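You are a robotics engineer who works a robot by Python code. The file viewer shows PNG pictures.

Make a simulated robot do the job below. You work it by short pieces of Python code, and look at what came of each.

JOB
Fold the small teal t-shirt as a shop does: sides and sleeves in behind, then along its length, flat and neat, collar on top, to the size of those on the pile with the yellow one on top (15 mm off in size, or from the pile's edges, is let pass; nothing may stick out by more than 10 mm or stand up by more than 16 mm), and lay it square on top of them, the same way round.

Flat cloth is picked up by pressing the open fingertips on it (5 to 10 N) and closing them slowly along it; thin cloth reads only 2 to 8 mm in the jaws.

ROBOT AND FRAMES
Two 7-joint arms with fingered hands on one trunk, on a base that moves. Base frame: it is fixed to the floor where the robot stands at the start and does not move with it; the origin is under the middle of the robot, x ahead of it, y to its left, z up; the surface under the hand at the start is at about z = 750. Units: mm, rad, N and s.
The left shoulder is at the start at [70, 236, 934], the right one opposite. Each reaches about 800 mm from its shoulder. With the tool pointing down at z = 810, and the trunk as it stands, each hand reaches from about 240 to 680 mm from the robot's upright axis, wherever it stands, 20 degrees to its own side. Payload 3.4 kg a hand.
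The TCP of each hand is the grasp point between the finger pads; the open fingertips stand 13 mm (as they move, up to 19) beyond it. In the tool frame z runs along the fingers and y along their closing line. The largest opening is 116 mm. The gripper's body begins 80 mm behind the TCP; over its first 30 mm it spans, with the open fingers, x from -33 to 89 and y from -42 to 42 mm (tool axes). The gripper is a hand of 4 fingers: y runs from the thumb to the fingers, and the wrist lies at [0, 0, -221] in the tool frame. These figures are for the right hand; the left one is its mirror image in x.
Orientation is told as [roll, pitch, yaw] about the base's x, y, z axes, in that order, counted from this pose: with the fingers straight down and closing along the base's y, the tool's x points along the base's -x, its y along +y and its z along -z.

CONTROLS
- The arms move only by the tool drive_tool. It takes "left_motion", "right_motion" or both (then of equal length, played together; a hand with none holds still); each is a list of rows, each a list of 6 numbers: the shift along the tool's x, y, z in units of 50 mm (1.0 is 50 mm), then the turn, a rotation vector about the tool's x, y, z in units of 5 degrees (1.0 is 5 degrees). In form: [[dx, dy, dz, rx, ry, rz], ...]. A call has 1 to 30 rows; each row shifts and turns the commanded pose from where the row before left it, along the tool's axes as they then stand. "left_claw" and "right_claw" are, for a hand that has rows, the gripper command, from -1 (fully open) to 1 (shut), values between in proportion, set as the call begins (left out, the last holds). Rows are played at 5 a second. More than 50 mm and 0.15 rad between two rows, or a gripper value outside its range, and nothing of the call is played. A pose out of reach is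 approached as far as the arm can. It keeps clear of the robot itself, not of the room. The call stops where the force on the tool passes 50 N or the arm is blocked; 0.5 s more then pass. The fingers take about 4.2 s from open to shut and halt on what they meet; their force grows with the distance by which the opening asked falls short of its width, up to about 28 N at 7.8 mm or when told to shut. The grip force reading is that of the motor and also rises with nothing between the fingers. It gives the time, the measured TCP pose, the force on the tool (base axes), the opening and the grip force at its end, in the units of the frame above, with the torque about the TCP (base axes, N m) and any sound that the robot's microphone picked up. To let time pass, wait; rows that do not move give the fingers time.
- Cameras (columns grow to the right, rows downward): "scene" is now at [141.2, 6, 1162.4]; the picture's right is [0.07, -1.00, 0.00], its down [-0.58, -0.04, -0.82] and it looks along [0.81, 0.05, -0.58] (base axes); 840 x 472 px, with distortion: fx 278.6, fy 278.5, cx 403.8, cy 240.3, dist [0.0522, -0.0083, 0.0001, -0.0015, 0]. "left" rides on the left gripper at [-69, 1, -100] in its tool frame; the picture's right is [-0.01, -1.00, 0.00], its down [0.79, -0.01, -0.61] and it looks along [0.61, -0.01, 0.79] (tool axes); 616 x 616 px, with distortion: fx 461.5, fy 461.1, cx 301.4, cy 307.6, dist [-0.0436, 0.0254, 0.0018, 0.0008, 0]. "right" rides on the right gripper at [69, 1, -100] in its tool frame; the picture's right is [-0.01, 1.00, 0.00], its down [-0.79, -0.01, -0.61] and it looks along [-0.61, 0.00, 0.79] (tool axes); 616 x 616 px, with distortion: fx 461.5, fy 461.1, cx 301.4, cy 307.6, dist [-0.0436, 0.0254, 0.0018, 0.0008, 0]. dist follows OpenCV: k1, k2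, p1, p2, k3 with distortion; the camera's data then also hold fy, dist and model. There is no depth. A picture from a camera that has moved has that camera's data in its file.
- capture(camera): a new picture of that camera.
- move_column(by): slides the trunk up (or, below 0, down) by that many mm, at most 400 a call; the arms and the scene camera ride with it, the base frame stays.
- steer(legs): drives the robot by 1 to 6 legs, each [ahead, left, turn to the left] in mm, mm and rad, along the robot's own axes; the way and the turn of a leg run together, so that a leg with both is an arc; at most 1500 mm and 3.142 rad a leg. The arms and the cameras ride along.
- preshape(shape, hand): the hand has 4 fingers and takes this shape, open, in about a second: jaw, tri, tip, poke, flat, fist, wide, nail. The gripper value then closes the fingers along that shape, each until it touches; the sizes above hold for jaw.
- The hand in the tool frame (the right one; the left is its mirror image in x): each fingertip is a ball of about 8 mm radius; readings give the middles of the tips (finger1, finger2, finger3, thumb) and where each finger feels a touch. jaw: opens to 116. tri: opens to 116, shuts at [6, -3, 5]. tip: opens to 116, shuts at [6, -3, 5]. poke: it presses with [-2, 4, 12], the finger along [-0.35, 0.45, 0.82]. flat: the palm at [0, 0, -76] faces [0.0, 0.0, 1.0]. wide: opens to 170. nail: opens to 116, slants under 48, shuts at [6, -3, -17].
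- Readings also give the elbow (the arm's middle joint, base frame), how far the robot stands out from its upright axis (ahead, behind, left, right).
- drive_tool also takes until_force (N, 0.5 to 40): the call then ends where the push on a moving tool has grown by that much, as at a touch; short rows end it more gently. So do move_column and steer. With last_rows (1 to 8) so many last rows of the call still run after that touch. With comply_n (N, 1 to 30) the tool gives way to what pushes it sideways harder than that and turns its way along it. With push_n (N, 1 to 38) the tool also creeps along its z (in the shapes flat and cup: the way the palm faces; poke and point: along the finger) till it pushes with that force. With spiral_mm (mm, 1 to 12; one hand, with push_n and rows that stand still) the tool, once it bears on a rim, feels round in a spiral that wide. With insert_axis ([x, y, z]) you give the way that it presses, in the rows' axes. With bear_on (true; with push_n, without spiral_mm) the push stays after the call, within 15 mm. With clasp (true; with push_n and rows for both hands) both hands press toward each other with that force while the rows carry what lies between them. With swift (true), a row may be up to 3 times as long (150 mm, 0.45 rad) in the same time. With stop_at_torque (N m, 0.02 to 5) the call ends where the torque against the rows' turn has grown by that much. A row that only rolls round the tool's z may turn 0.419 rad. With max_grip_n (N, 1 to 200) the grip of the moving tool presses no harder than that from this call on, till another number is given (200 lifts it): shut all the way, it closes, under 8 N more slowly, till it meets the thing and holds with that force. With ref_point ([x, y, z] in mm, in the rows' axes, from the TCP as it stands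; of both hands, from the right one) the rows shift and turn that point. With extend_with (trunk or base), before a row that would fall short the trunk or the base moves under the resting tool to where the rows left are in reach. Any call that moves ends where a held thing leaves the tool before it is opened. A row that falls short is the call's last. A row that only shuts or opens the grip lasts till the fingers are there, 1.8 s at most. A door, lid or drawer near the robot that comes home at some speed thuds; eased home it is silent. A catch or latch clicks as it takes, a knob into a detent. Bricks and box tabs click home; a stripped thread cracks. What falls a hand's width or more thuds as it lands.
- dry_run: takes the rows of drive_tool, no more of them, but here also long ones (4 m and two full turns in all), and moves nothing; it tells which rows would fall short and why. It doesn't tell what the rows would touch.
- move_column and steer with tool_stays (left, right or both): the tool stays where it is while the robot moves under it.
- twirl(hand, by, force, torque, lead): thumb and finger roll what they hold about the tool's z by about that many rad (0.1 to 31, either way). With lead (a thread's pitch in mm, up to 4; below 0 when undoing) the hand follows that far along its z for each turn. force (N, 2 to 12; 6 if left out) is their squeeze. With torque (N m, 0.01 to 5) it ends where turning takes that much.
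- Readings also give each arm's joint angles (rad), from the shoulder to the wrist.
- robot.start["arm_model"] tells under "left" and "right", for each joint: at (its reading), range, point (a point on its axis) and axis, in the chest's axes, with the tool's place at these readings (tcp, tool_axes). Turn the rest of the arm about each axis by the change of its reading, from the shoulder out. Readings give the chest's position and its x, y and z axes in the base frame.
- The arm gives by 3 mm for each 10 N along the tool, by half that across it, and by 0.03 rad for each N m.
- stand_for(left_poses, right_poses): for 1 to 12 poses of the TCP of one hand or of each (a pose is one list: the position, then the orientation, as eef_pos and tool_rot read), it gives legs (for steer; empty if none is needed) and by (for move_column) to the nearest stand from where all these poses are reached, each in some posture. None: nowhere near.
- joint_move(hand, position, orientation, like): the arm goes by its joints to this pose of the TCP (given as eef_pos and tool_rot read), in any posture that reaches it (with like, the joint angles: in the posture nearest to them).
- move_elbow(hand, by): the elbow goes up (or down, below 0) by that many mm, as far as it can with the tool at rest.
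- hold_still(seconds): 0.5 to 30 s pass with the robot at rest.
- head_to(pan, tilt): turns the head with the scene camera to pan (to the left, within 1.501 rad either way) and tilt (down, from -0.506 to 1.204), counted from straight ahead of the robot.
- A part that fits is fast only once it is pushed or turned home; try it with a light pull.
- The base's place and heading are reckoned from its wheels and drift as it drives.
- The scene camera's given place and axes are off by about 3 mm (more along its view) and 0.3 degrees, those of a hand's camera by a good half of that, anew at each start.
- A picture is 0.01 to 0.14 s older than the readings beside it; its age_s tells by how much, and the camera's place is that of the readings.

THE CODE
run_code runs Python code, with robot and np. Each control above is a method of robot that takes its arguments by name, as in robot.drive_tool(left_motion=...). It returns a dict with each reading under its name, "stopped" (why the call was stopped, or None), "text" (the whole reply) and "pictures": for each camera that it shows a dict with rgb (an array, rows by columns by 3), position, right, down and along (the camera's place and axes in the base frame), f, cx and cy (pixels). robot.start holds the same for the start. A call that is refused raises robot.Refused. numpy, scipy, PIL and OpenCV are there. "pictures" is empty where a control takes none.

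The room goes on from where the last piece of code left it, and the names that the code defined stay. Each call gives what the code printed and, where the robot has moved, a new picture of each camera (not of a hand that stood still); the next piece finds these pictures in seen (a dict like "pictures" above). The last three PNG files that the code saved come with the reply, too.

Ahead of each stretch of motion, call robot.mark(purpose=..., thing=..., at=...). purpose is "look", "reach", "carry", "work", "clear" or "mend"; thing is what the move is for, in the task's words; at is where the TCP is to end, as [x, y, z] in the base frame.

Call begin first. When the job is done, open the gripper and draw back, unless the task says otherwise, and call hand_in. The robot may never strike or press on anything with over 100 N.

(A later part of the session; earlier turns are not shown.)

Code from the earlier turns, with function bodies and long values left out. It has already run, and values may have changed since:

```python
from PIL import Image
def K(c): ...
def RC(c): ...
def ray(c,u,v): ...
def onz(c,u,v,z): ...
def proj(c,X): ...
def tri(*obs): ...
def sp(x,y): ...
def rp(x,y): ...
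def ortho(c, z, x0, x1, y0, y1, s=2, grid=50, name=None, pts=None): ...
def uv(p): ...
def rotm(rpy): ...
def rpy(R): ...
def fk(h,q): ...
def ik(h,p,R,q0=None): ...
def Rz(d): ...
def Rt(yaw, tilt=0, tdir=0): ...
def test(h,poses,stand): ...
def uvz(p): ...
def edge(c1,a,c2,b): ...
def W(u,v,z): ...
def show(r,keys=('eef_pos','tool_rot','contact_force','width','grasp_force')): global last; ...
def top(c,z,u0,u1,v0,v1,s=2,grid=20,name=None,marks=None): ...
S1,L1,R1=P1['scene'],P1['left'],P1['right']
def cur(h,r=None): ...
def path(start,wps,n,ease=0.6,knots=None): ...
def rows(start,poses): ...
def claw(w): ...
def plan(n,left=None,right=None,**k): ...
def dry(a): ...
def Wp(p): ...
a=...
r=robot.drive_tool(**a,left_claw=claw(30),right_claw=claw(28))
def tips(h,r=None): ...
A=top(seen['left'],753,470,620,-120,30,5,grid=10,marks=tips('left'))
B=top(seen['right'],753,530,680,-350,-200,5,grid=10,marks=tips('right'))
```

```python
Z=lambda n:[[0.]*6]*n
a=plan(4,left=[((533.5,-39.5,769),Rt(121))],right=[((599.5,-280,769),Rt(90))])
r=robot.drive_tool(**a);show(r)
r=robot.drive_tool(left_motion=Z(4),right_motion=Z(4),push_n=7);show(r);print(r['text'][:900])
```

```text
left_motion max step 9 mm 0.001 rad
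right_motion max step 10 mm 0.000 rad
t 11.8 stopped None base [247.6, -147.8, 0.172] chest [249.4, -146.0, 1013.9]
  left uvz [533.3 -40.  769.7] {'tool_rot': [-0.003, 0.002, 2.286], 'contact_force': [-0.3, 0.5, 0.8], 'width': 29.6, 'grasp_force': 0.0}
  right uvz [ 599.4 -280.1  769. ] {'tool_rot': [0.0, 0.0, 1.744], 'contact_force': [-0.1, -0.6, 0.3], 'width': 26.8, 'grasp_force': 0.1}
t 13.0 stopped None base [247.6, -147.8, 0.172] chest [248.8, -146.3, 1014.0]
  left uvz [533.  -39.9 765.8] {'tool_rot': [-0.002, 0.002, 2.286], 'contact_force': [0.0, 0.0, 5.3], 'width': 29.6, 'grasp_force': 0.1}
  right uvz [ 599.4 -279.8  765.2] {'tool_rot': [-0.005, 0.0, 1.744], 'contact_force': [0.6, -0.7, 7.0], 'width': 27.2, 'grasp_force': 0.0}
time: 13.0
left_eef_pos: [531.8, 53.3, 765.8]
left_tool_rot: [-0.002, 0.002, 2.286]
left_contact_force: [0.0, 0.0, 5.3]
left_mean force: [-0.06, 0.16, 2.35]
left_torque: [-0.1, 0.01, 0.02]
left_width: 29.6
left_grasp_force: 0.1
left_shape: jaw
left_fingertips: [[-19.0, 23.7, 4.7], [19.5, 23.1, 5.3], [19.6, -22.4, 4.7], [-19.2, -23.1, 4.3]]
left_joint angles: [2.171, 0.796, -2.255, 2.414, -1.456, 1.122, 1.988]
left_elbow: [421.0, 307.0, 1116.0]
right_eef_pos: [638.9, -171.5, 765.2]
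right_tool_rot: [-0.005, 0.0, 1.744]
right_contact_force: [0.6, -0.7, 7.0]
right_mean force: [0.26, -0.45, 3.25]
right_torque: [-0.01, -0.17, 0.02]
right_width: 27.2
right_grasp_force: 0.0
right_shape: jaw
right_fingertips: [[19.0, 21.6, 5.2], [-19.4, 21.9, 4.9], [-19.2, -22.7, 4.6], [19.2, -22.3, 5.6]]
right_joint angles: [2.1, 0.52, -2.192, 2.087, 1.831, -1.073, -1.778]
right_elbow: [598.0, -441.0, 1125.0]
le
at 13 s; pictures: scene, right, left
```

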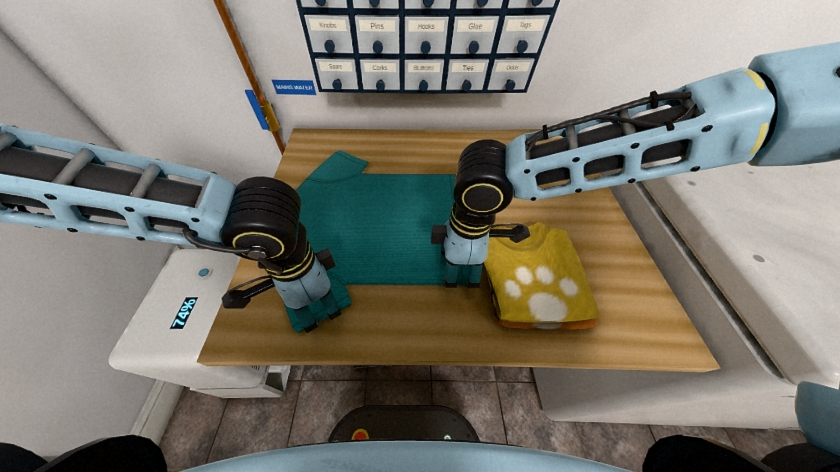

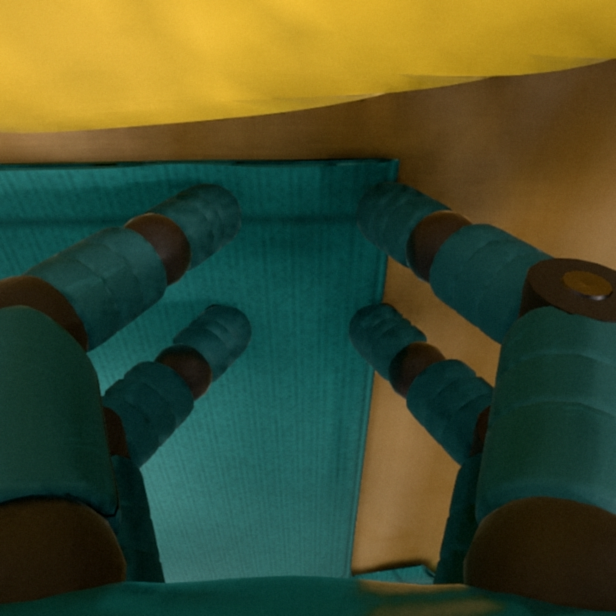

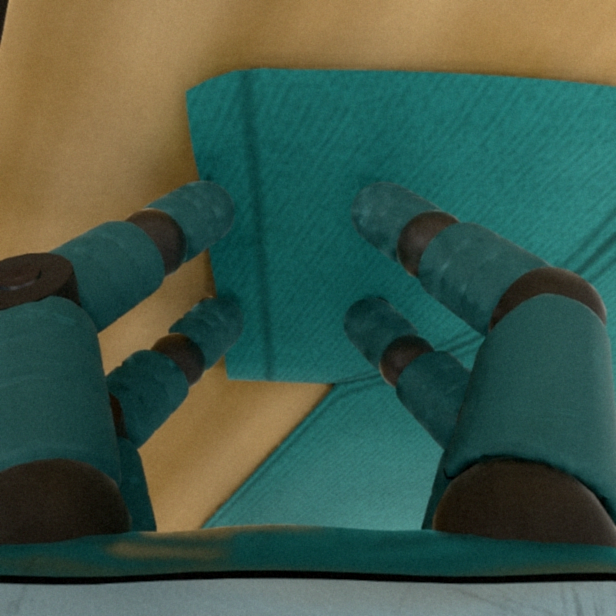

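```python
robot.mark(purpose='work',thing='pinch up the near sleeve and side of the teal t-shirt',at=Wp((533,-40,765)))
r=robot.drive_tool(left_motion=Z(7),right_motion=Z(7),push_n=7,left_claw=1,right_claw=1);show(r);print(r['left_fingertips'],r['right_fingertips'])
print([ (k,v) for k,v in r.items() if 'touch' in k or 'sound' in k])
```

```text
t 16.0 stopped None base [247.6, -147.8, 0.172] chest [248.3, -146.1, 1013.9]
  left uvz [533.2 -39.8 766.4] {'tool_rot': [-0.002, 0.002, 2.286], 'contact_force': [-1.4, -1.0, 7.2], 'width': 0.0, 'grasp_force': 27.7}
  right uvz [ 599.4 -279.7  765.9] {'tool_rot': [-0.003, -0.002, 1.744], 'contact_force': [0.7, 1.3, 6.8], 'width': 0.0, 'grasp_force': 28.3}
[[-19.2, 9.5, 4.7], [18.6, 7.7, 5.6], [19.2, -8.3, 5.1], [-19.1, -4.9, 4.8]] [[19.0, 7.6, 6.3], [-18.9, 5.9, 6.5], [-19.0, -10.9, 4.4], [19.5, -8.0, 5.0]]
[]
at 16 s; pictures: scene, right, left
```

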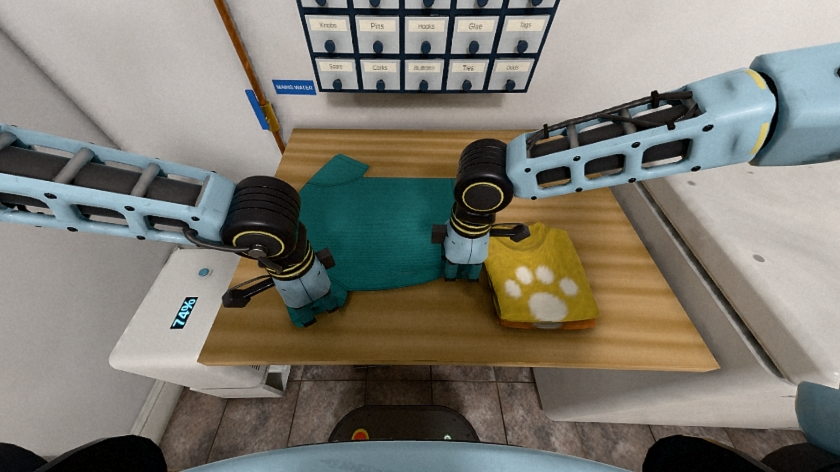

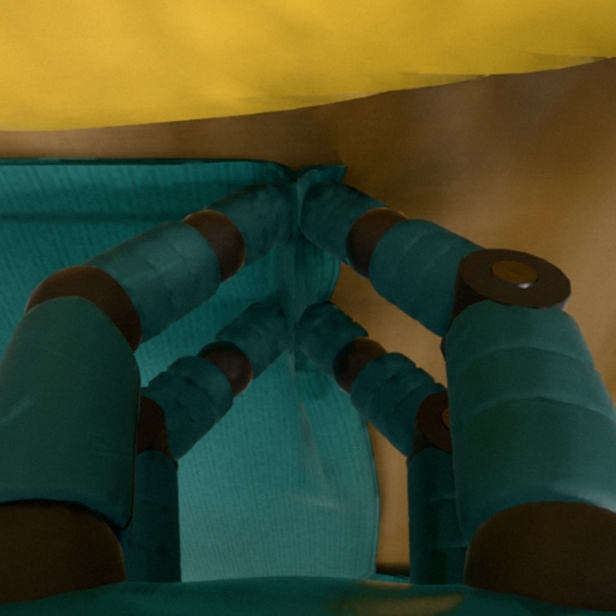

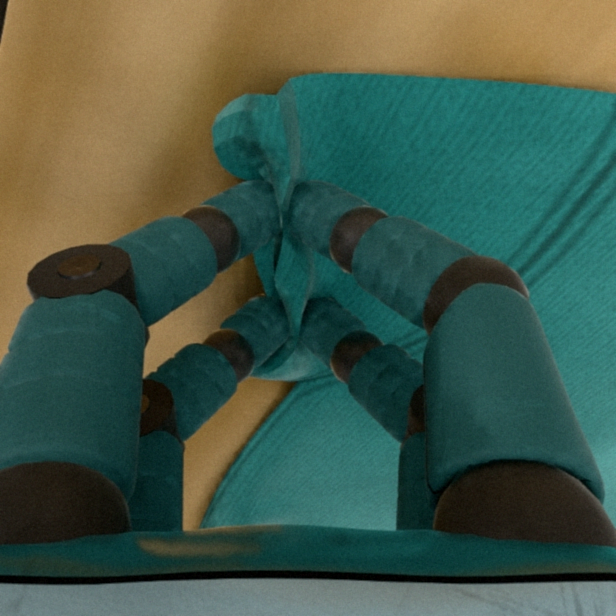

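```python
pl,Rl=cur('left');pr,Rr_=cur('right')
a=plan(12,left=[((pl[0]-8,pl[1],772),Rt(121,2,211)),((pl[0]-86,pl[1],774),Rt(121,20,211))],right=[((pr[0]-8,pr[1],772),Rt(90,1,180)),((pr[0]-86,pr[1],774),Rt(90,12,180))],knots=[0,.13,1])
d=robot.dry_run(**a);print(d['text'][:300])
if 'every row is in reach' in d['text']:
    robot.mark(purpose='work',thing='draw the teal t-shirt nearer, clear of the wall cabinet',at=Wp((pl[0]-86,pl[1],774)))
    r=robot.drive_tool(**a);show(r)
```

```text
left_motion max step 10 mm 0.039 rad
right_motion max step 10 mm 0.024 rad
every row is in reach
left fingertips at the last pose, as now bent (base frame): [[427.0, 46.0, 770.0], [453.0, 18.0, 768.0], [464.0, 28.0, 764.0], [437.0, 55.0, 765.0]]
right fingertips at the last pose, as now bent (base frame): [[549.0, -207.0, 767.0], [544.0, -169.0, 767.0], [560.0, -167.0, 765
t 21.3 stopped None base [247.6, -147.8, 0.172] chest [249.2, -145.8, 1013.6]
  left uvz [449.7 -39.8 771.1] {'tool_rot': [0.356, -0.005, 2.286], 'contact_force': [-0.3, 0.9, -0.5], 'width': 0.0, 'grasp_force': 28.5}
  right uvz [ 514.  -279.9  772.1] {'tool_rot': [0.209, 0.0, 1.751], 'contact_force': [-0.4, 0.1, 0.5], 'width': 0.0, 'grasp_force': 28.0}
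at 22 s; pictures: scene, right, left
```

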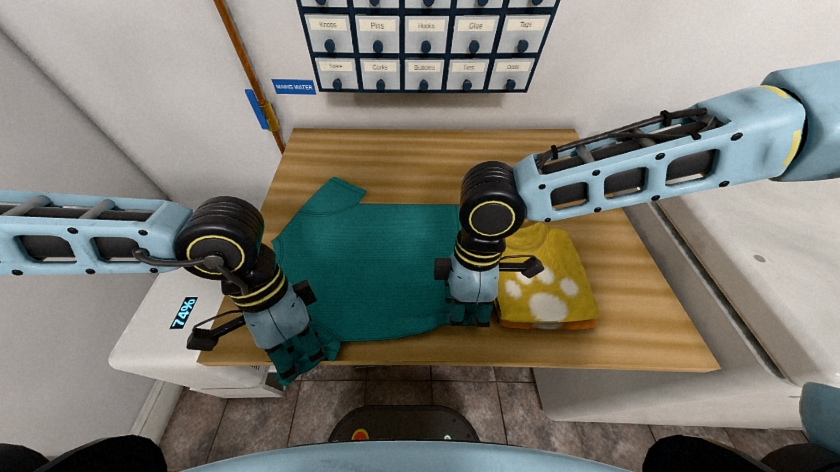

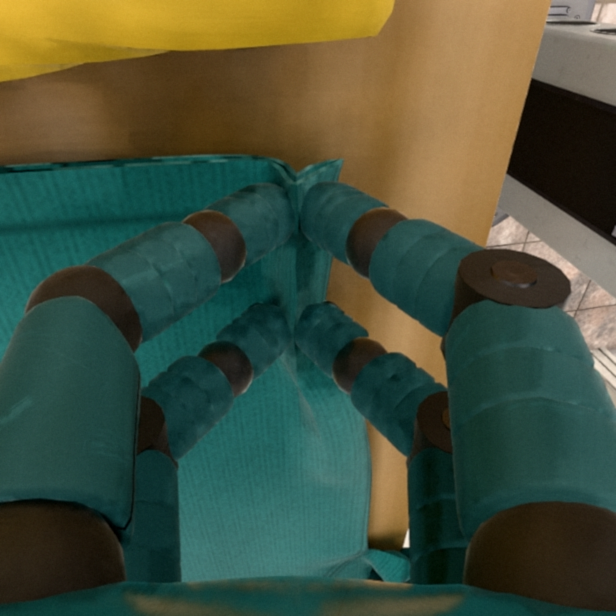

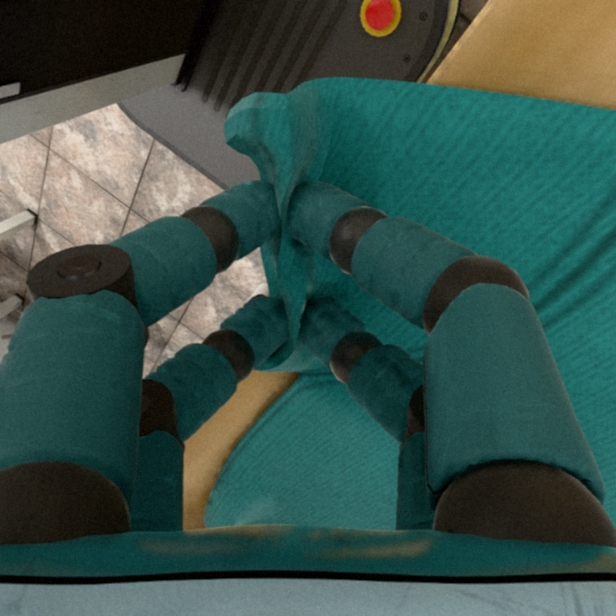

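```python
top(seen['scene'],752,380,900,-400,150,2.6,name='a.png');
A=Image.fromarray(seen['right']['rgb']).crop((200,130,420,430)).resize((880,1200),Image.BICUBIC);B=Image.fromarray(seen['left']['rgb']).crop((190,70,410,400)).resize((800,1200),Image.BICUBIC)
Image.fromarray(np.hstack([np.array(A),np.array(B)])).point(lambda x:min(255,int(x*1.7))).save('b.png')
```

```text
at 22 s; pictures: a.png, b.png
```

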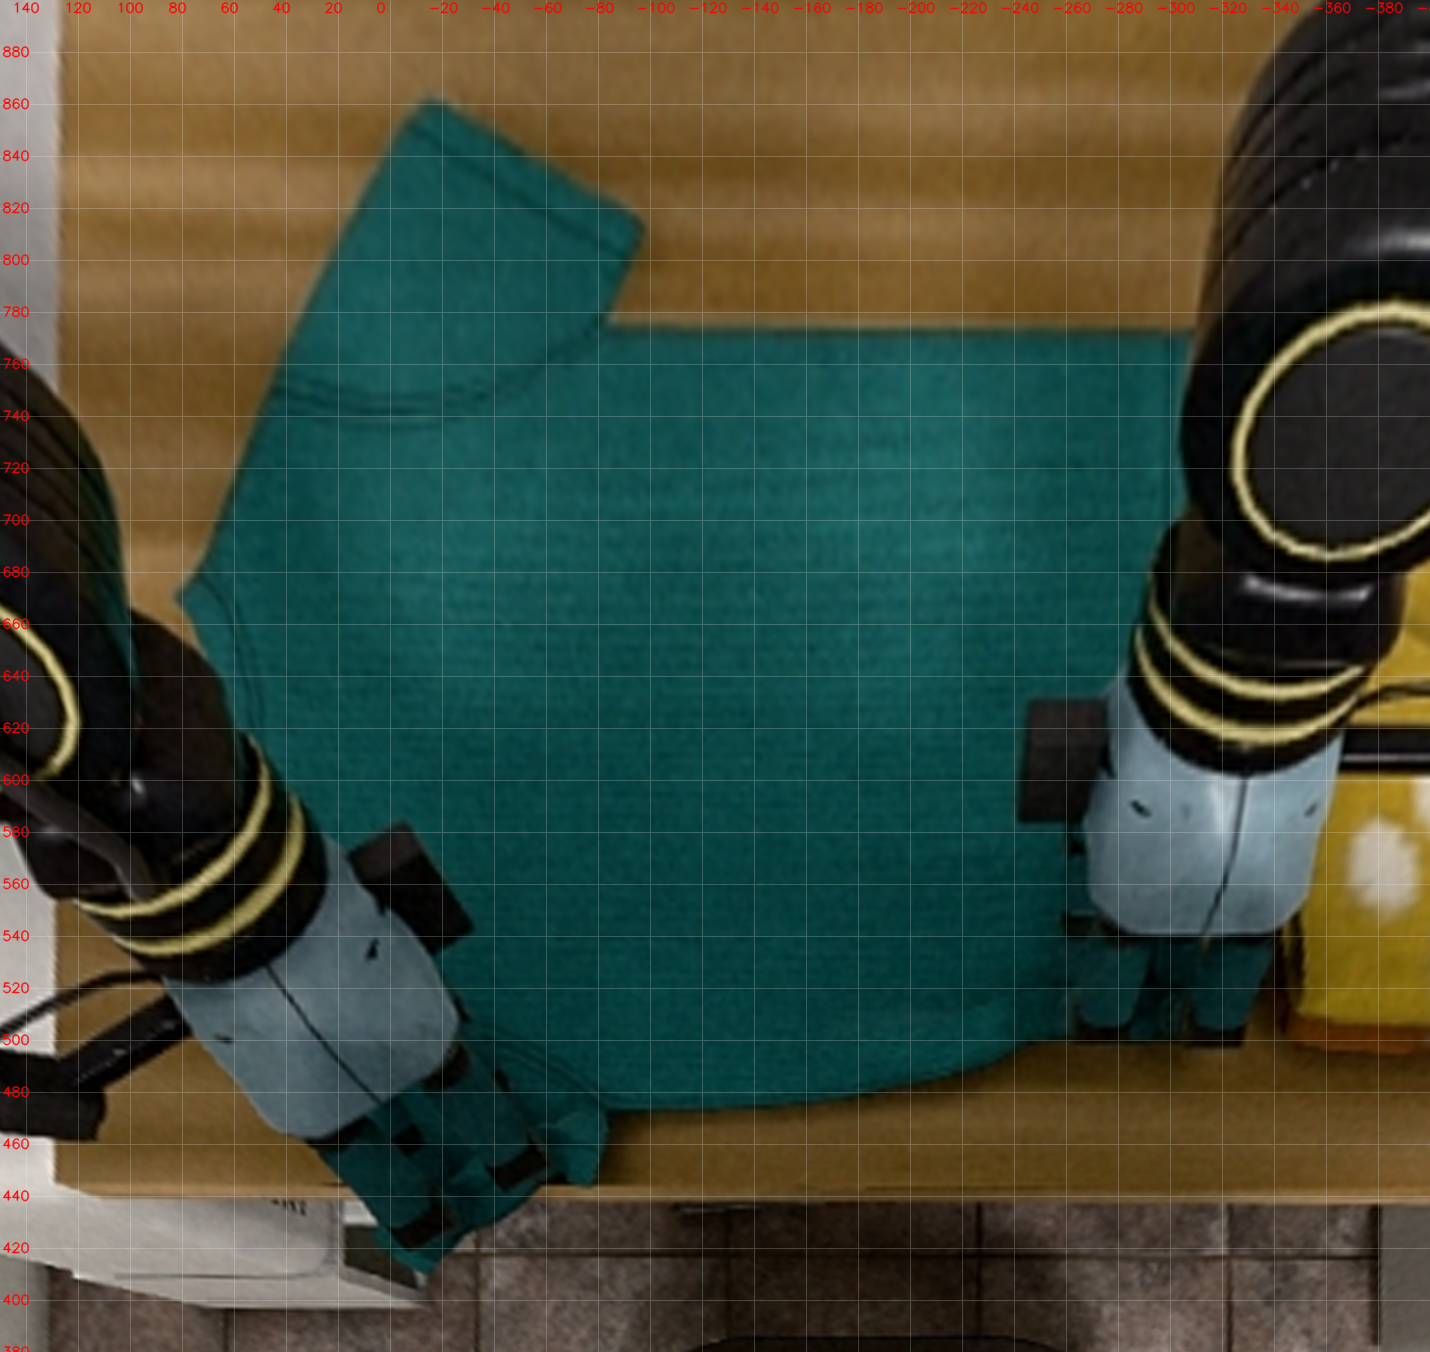

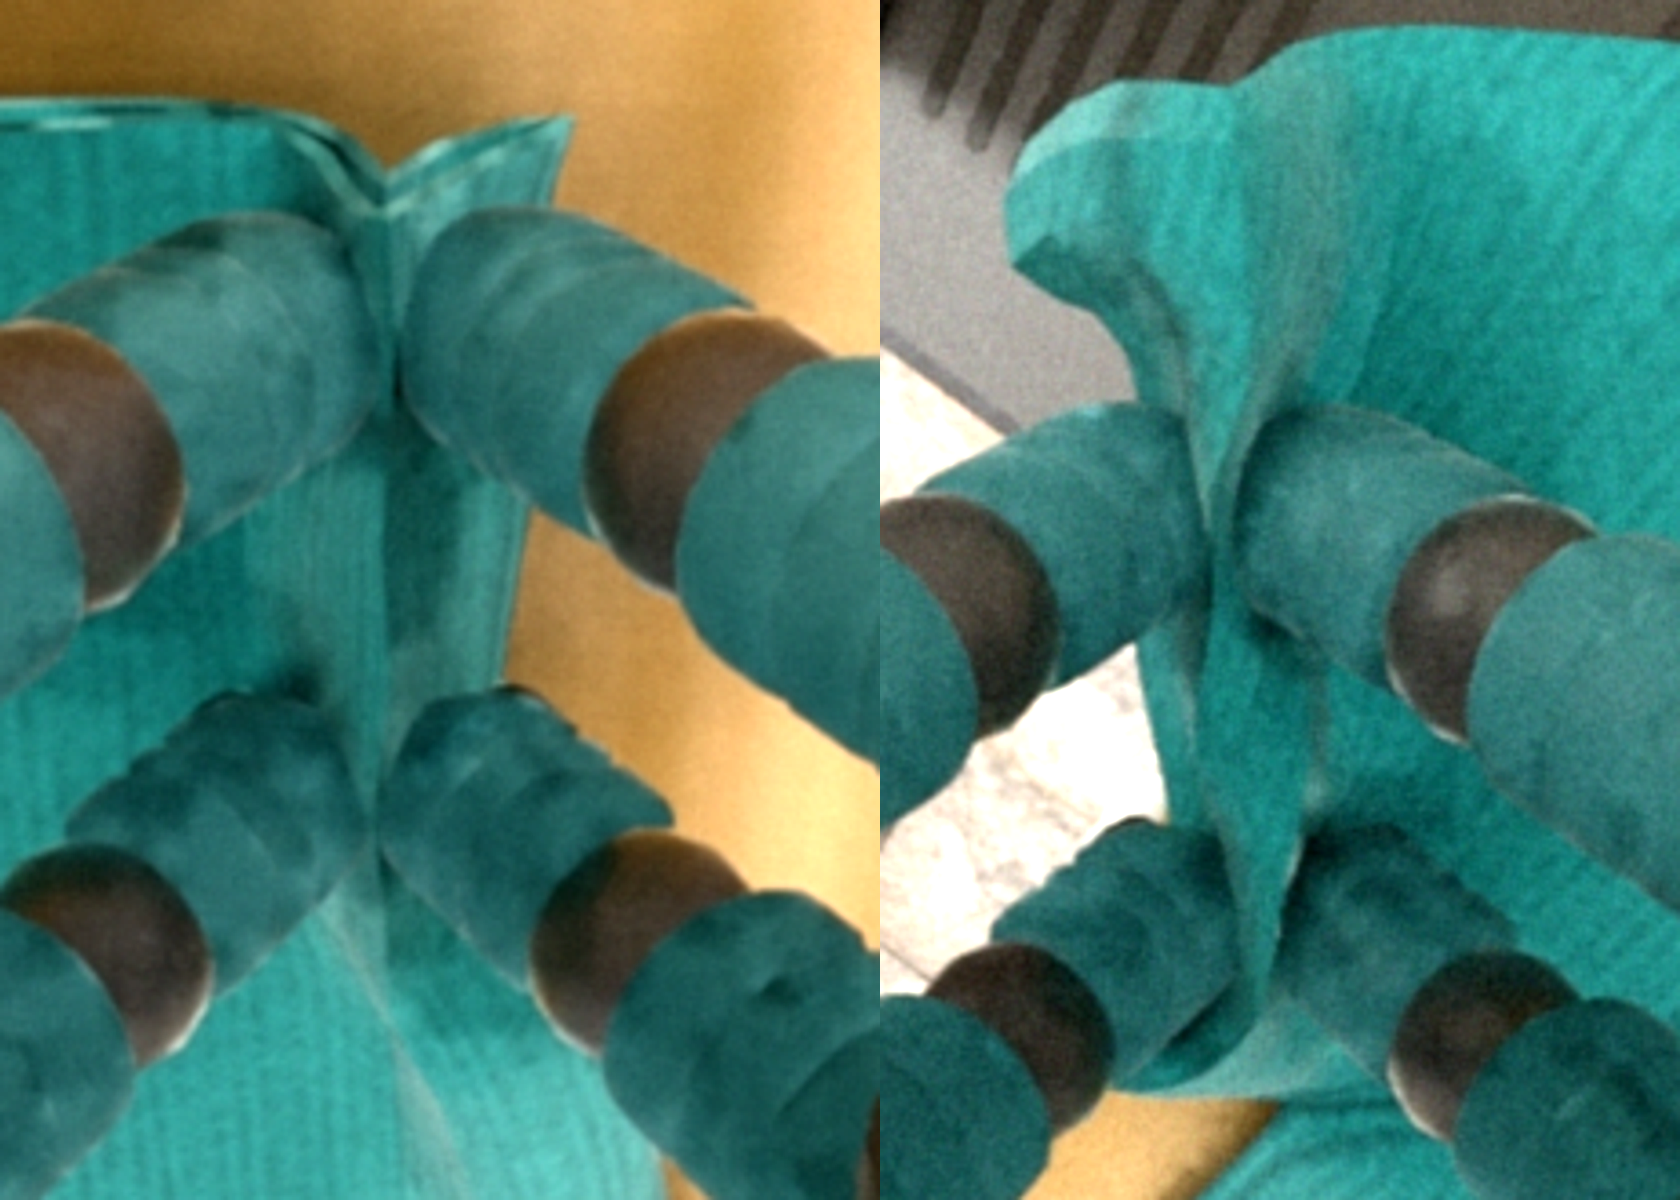

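```python
Lw=[((487,-41,811),Rt(107,21,190)),((541,-42,843),Rt(90,23,165)),((597,-41,814),Rt(72,27,152)),((640,-39,779),Rt(59,30,149))]
Rw=[((523,-280,780),Rt(90,16,180)),((540,-280,790),Rt(90,22,180)),((558,-280,787),Rt(90,28,180)),((571,-280,779),Rt(90,32,180))]
a=plan(22,left=Lw,right=Rw,knots=[0,.25,.5,.76,1],ease=.5)
d=robot.dry_run(**a);print(d['text'][:600])
if 'every row is in reach' in d['text']:
    robot.mark(purpose='work',thing='fold the near side and sleeve of the teal t-shirt in',at=Wp(Lw[-1][0]))
    r=robot.drive_tool(**a);show(r)
    top(robot.capture(camera='scene')['pictures']['scene'],754,430,900,-400,150,2.6,name='a.png');
```

```text
left_motion max step 15 mm 0.071 rad
right_motion max step 5 mm 0.024 rad
every row is in reach
left fingertips at the last pose, as now bent (base frame): [[632.0, 94.0, 781.0], [618.0, 58.0, 780.0], [632.0, 53.0, 773.0], [643.0, 90.0, 774.0]]
right fingertips at the last pose, as now bent (base frame): [[604.0, -197.0, 777.0], [599.0, -160.0, 776.0], [613.0, -157.0, 769.0], [618.0, -195.0, 770.0]]
t 26.9 stopped None base [247.6, -147.8, 0.172] chest [250.2, -146.1, 1014.4]
  left uvz [637.5 -38.7 781.5] {'tool_rot': [0.517, -0.005, 1.211], 'contact_force': [-1.0, -0.8, 0.3], 'width': 0.0, 'grasp_force': 27.7}
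  right uvz [ 570.5 -280.2  778.6] {'tool_rot': [0.559, 0.002, 1.744], 'contact_force': [-1.3, -0.1, -0.2], 'width': 0.0, 'grasp_force': 28.3}
at 27 s; pictures: scene, right, left, a.png
```

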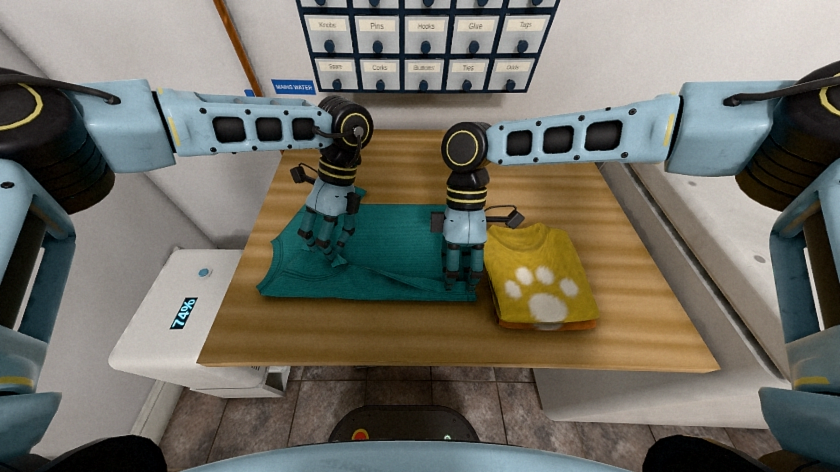

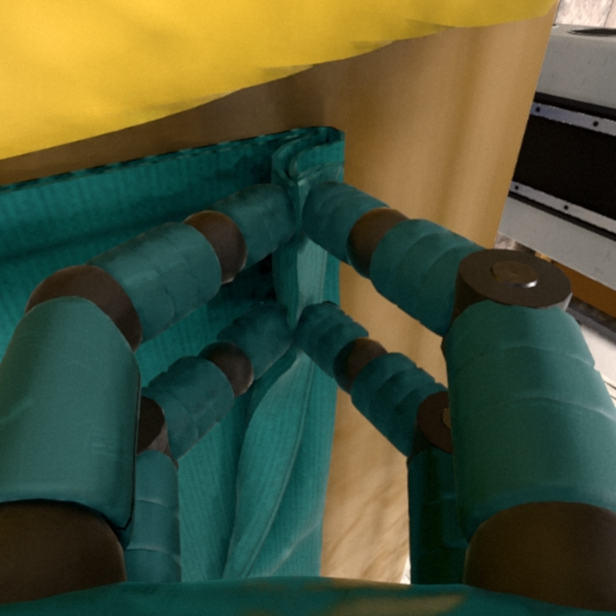

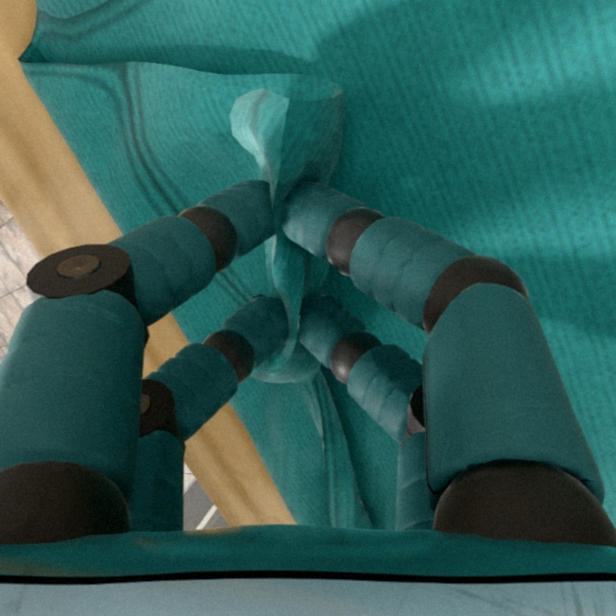

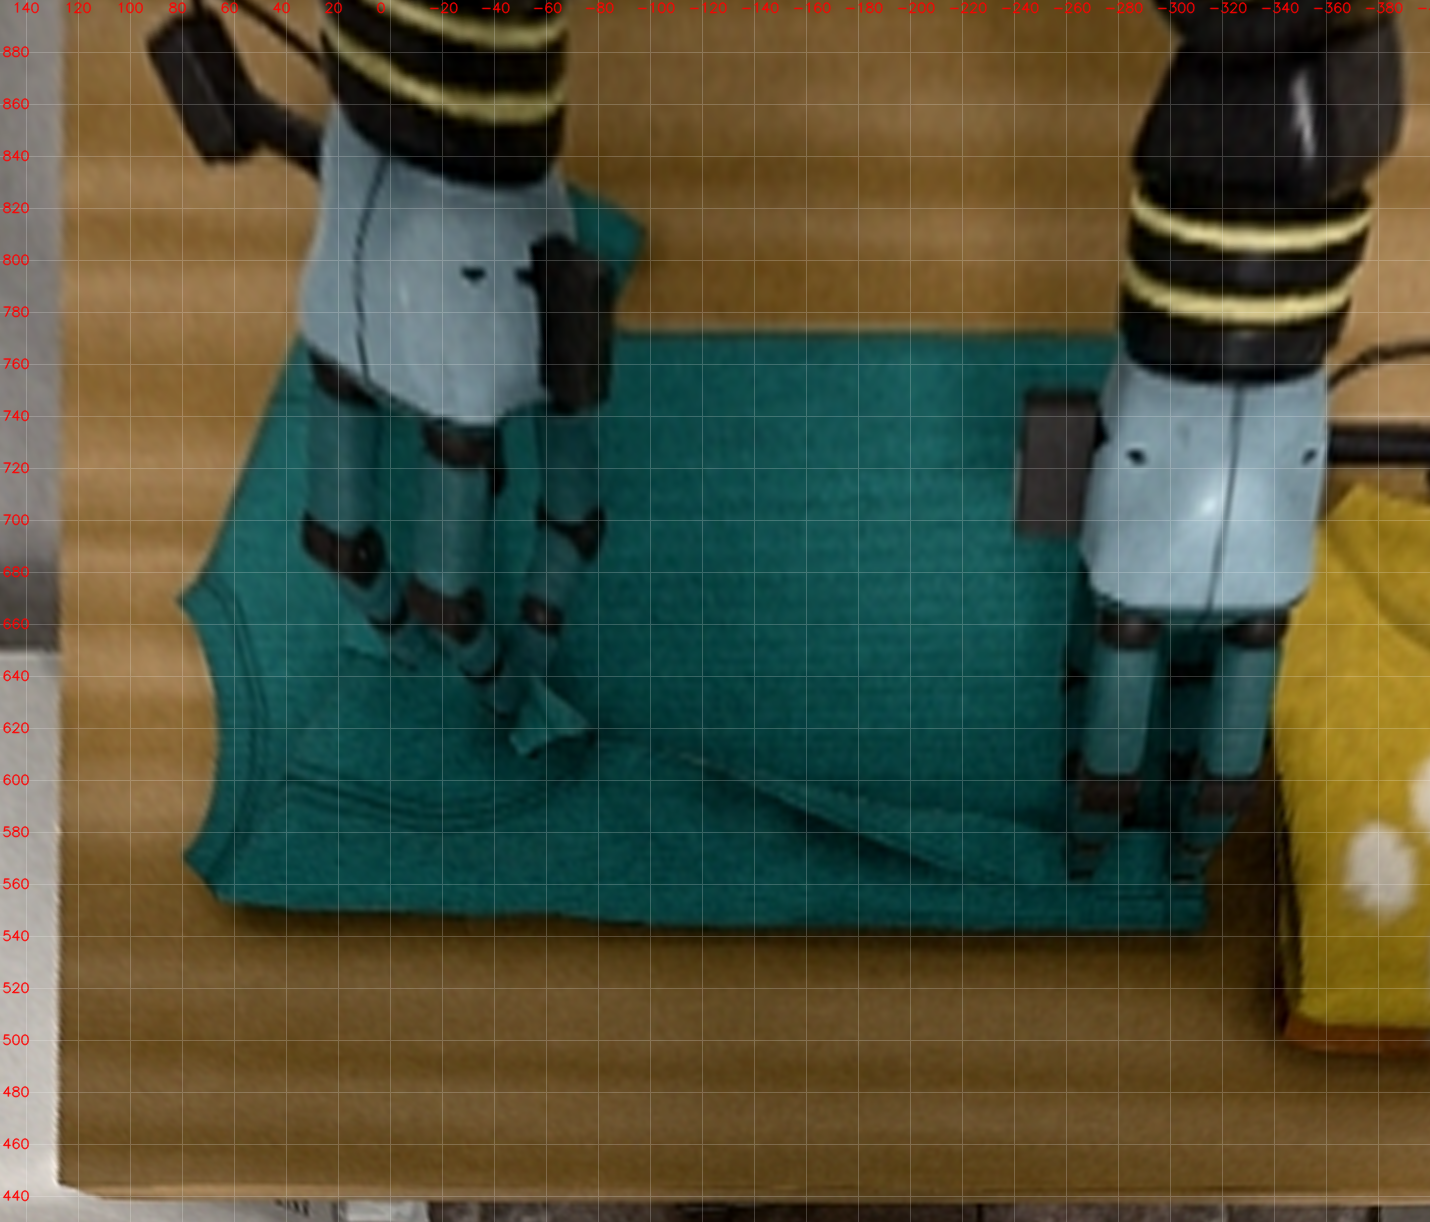

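```python
a=plan(6,left=[((620,-38,778),Rt(61,30,151))])
r=robot.drive_tool(**a);show(r)
def snap(z=754,box=(480,880,-360,130),s=3.2,name='a.png',marks=None):
    c=robot.capture(camera='scene')['pictures']['scene'];top(c,z,*box,s,name=name,marks=marks);return c
c=snap()
```

```text
left_motion max step 4 mm 0.006 rad
t 30.1 stopped None base [247.6, -147.8, 0.172] chest [250.2, -146.0, 1014.3]
  left uvz [620.5 -37.5 777.8] {'tool_rot': [0.52, -0.004, 1.232], 'contact_force': [1.1, 0.1, 0.7], 'width': 0.0, 'grasp_force': 28.5}
  right uvz [ 570.4 -280.2  778.6] {'tool_rot': [0.559, 0.003, 1.744], 'contact_force': [-1.2, -0.2, -0.2], 'width': 0.0, 'grasp_force': 27.6}
at 30 s; pictures: scene, left, a.png
```

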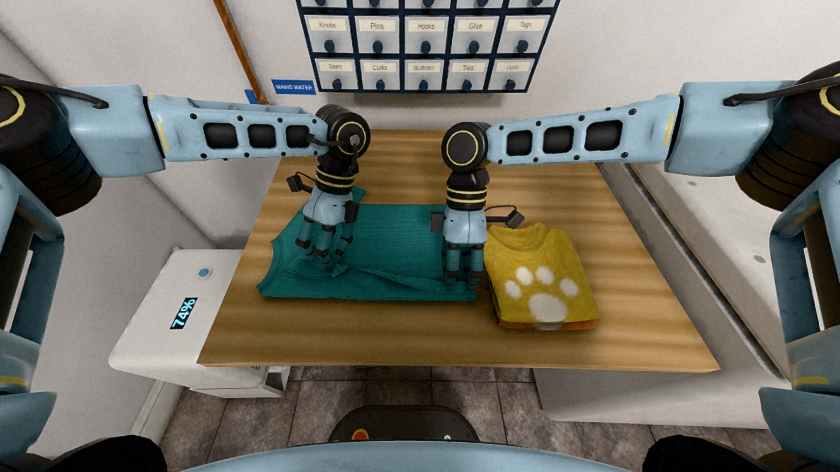

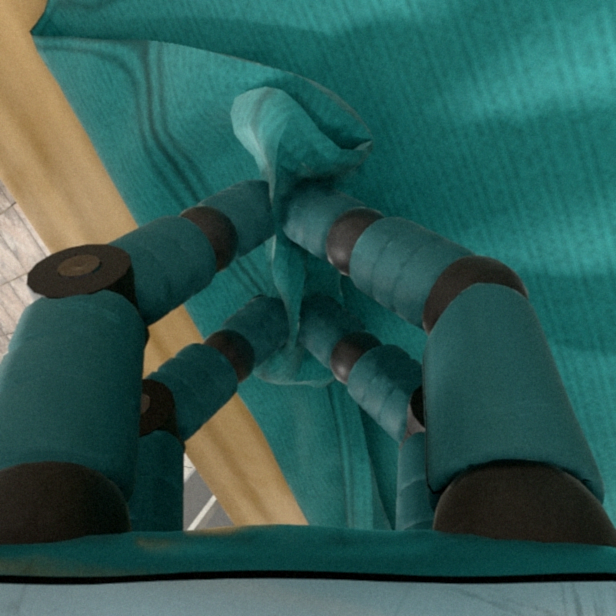

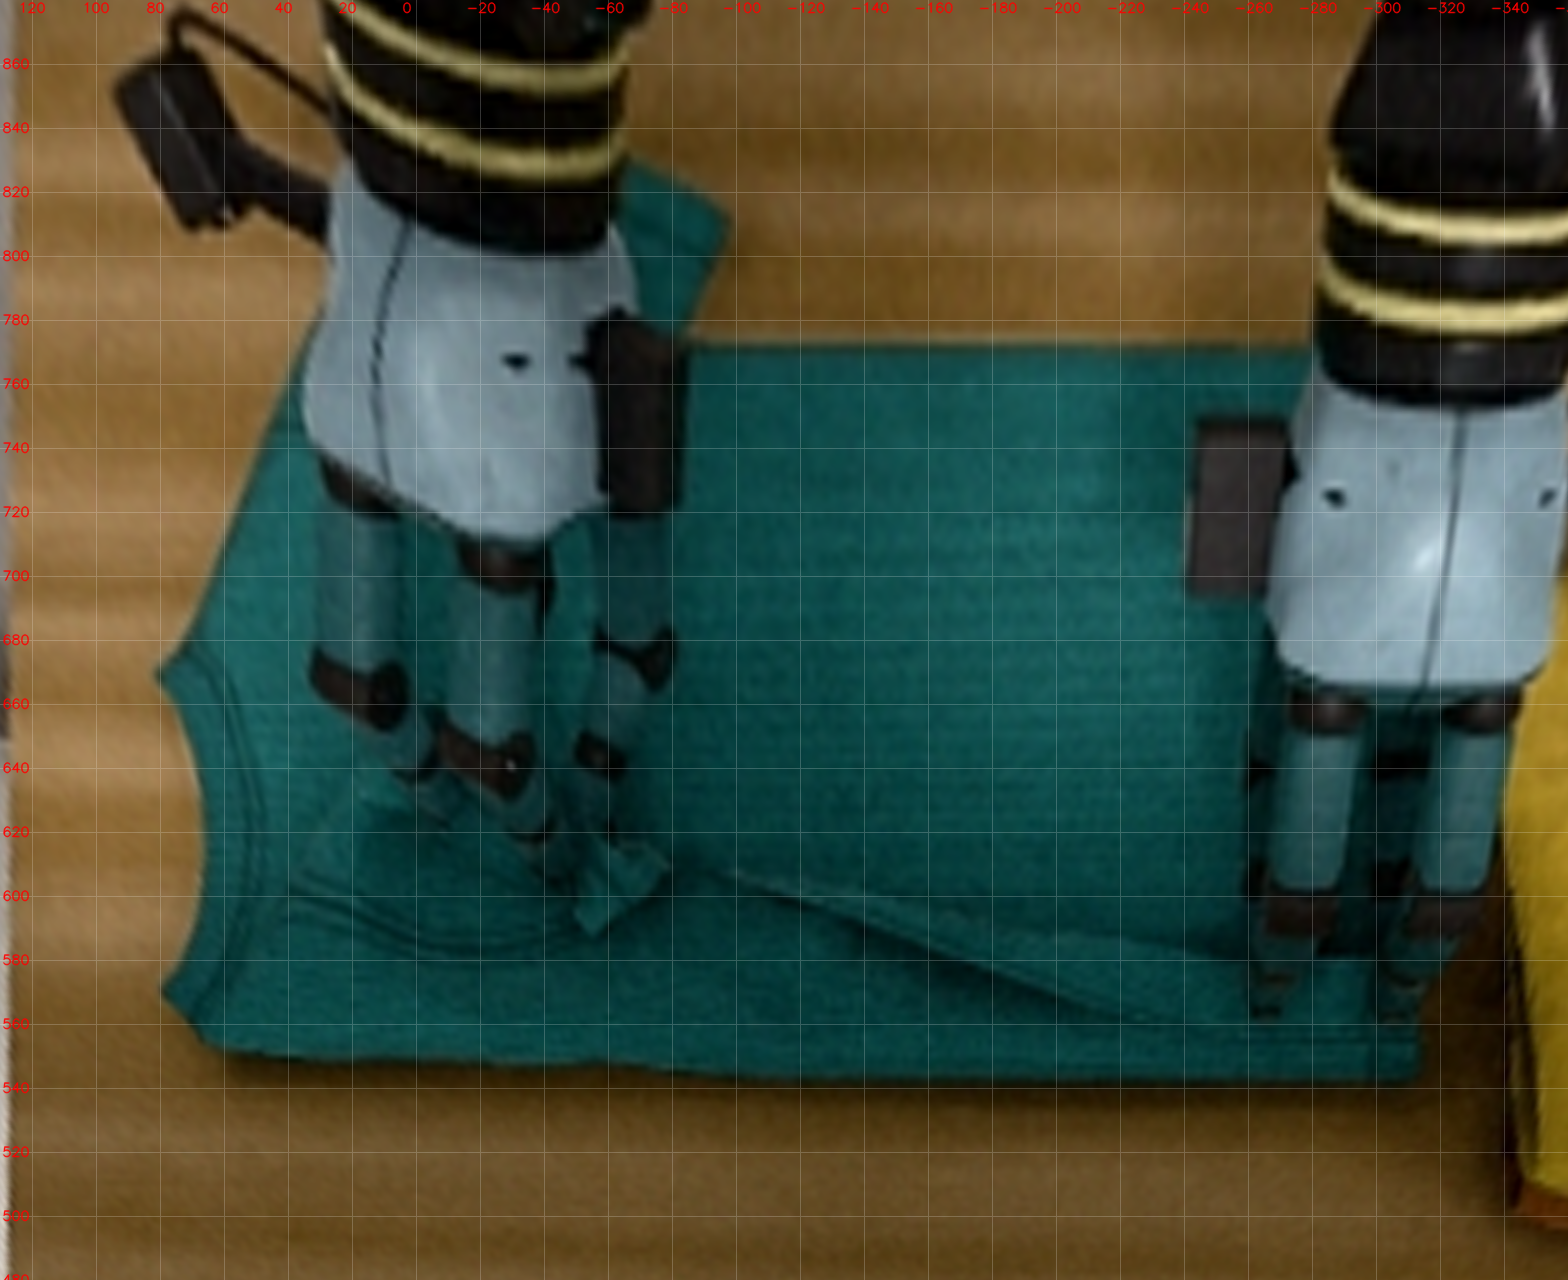

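```python
robot.mark(purpose='mend',thing='lay the near sleeve fold 12 mm farther out',at=Wp((618,-40,778)))
Lw=[((588,-41,826),Rt(72,26,150)),((540,-44,868),Rt(88,22,140)),((524,-44,858),Rt(92,20,150)),((545,-44,846),Rt(86,22,150)),((585,-42,810),Rt(72,27,150)),((618,-40,778),Rt(60,30,150))]
a=plan(26,left=Lw,knots=[0,.2,.42,.52,.62,.8,1],ease=.35)
d=robot.dry_run(**a);print(d['text'][:100])
if 'every row is in reach' in d['text']:
    r=robot.drive_tool(**a);show(r);c=snap()
```

```text
left_motion max step 14 mm 0.063 rad
every row is in reach
left fingertips at the last pose, as now bent (base frame): [[610.0, 90.0, 778
t 35.8 stopped None base [247.6, -147.8, 0.172] chest [250.2, -146.1, 1014.4]
  left uvz [617.3 -39.8 778. ] {'tool_rot': [0.527, 0.002, 1.223], 'contact_force': [0.2, 0.1, -0.4], 'width': 0.0, 'grasp_force': 27.8}
  right uvz [ 570.4 -280.3  778.6] {'tool_rot': [0.559, 0.003, 1.744], 'contact_force': [-1.2, -0.3, 0.0], 'width': 0.0, 'grasp_force': 27.8}
at 36 s; pictures: scene, a.png
```

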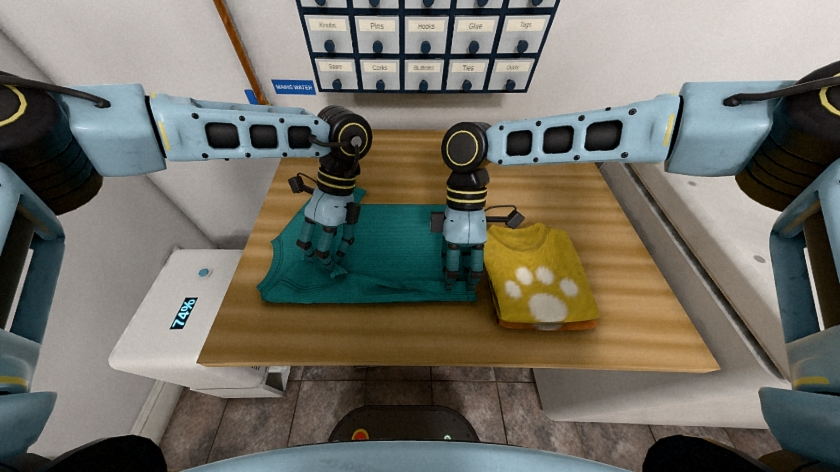

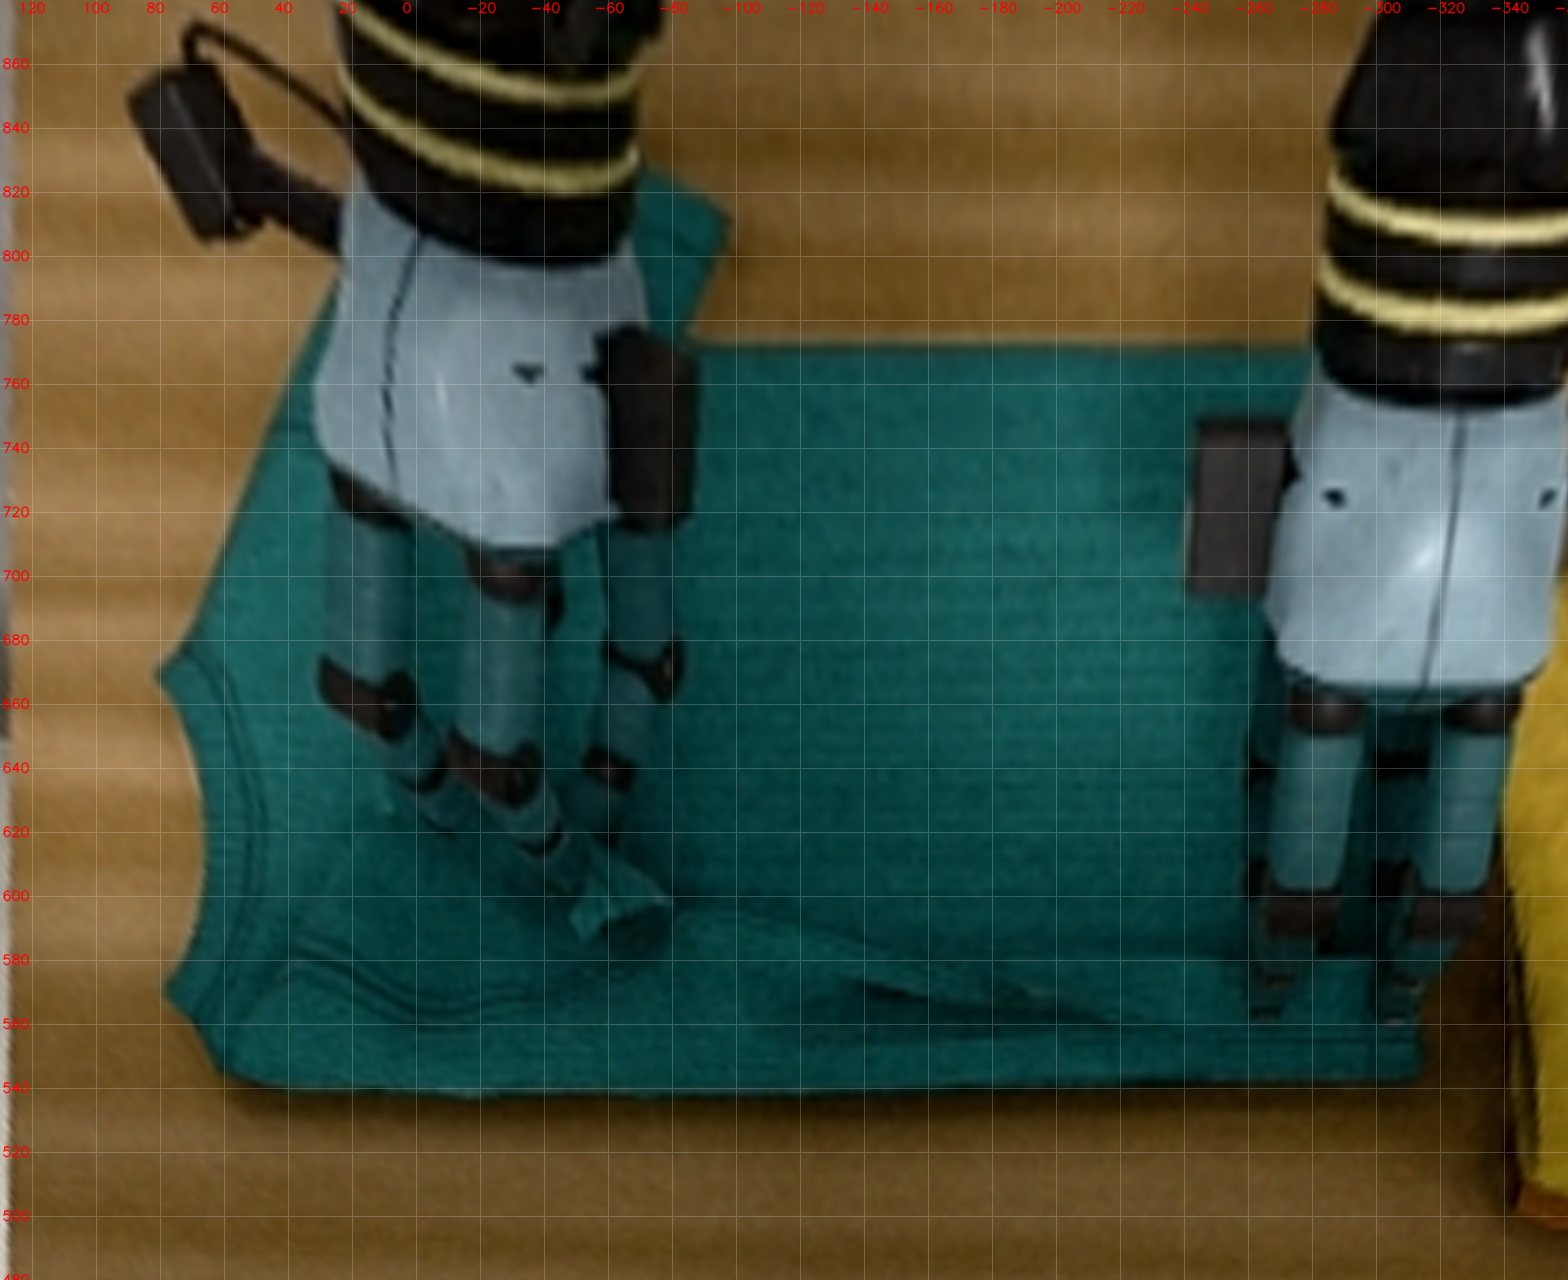

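```python
robot.mark(purpose='clear',thing='near side of the teal t-shirt',at=Wp((625,-44,780)))
pl,Rl=cur('left');pr,Rr_=cur('right')
a=plan(6,left=[(pl+[6,-3.5,2],Rl)],right=[(pr+[7,0,2],Rr_)])
r=robot.drive_tool(**a,left_claw=claw(30),right_claw=claw(28));show(r);c=snap()
```

```text
left_motion max step 2 mm 0.000 rad
right_motion max step 2 mm 0.000 rad
t 38.0 stopped None base [247.6, -147.8, 0.172] chest [250.3, -146.1, 1014.4]
  left uvz [623.5 -43.4 779.6] {'tool_rot': [0.527, 0.002, 1.223], 'contact_force': [-0.9, 0.8, 0.0], 'width': 30.8, 'grasp_force': 0.1}
  right uvz [ 577.2 -280.3  780.1] {'tool_rot': [0.56, 0.003, 1.744], 'contact_force': [-1.0, 0.1, -0.2], 'width': 13.4, 'grasp_force': 0.4}
at 38 s; pictures: scene, right, left, a.png
```

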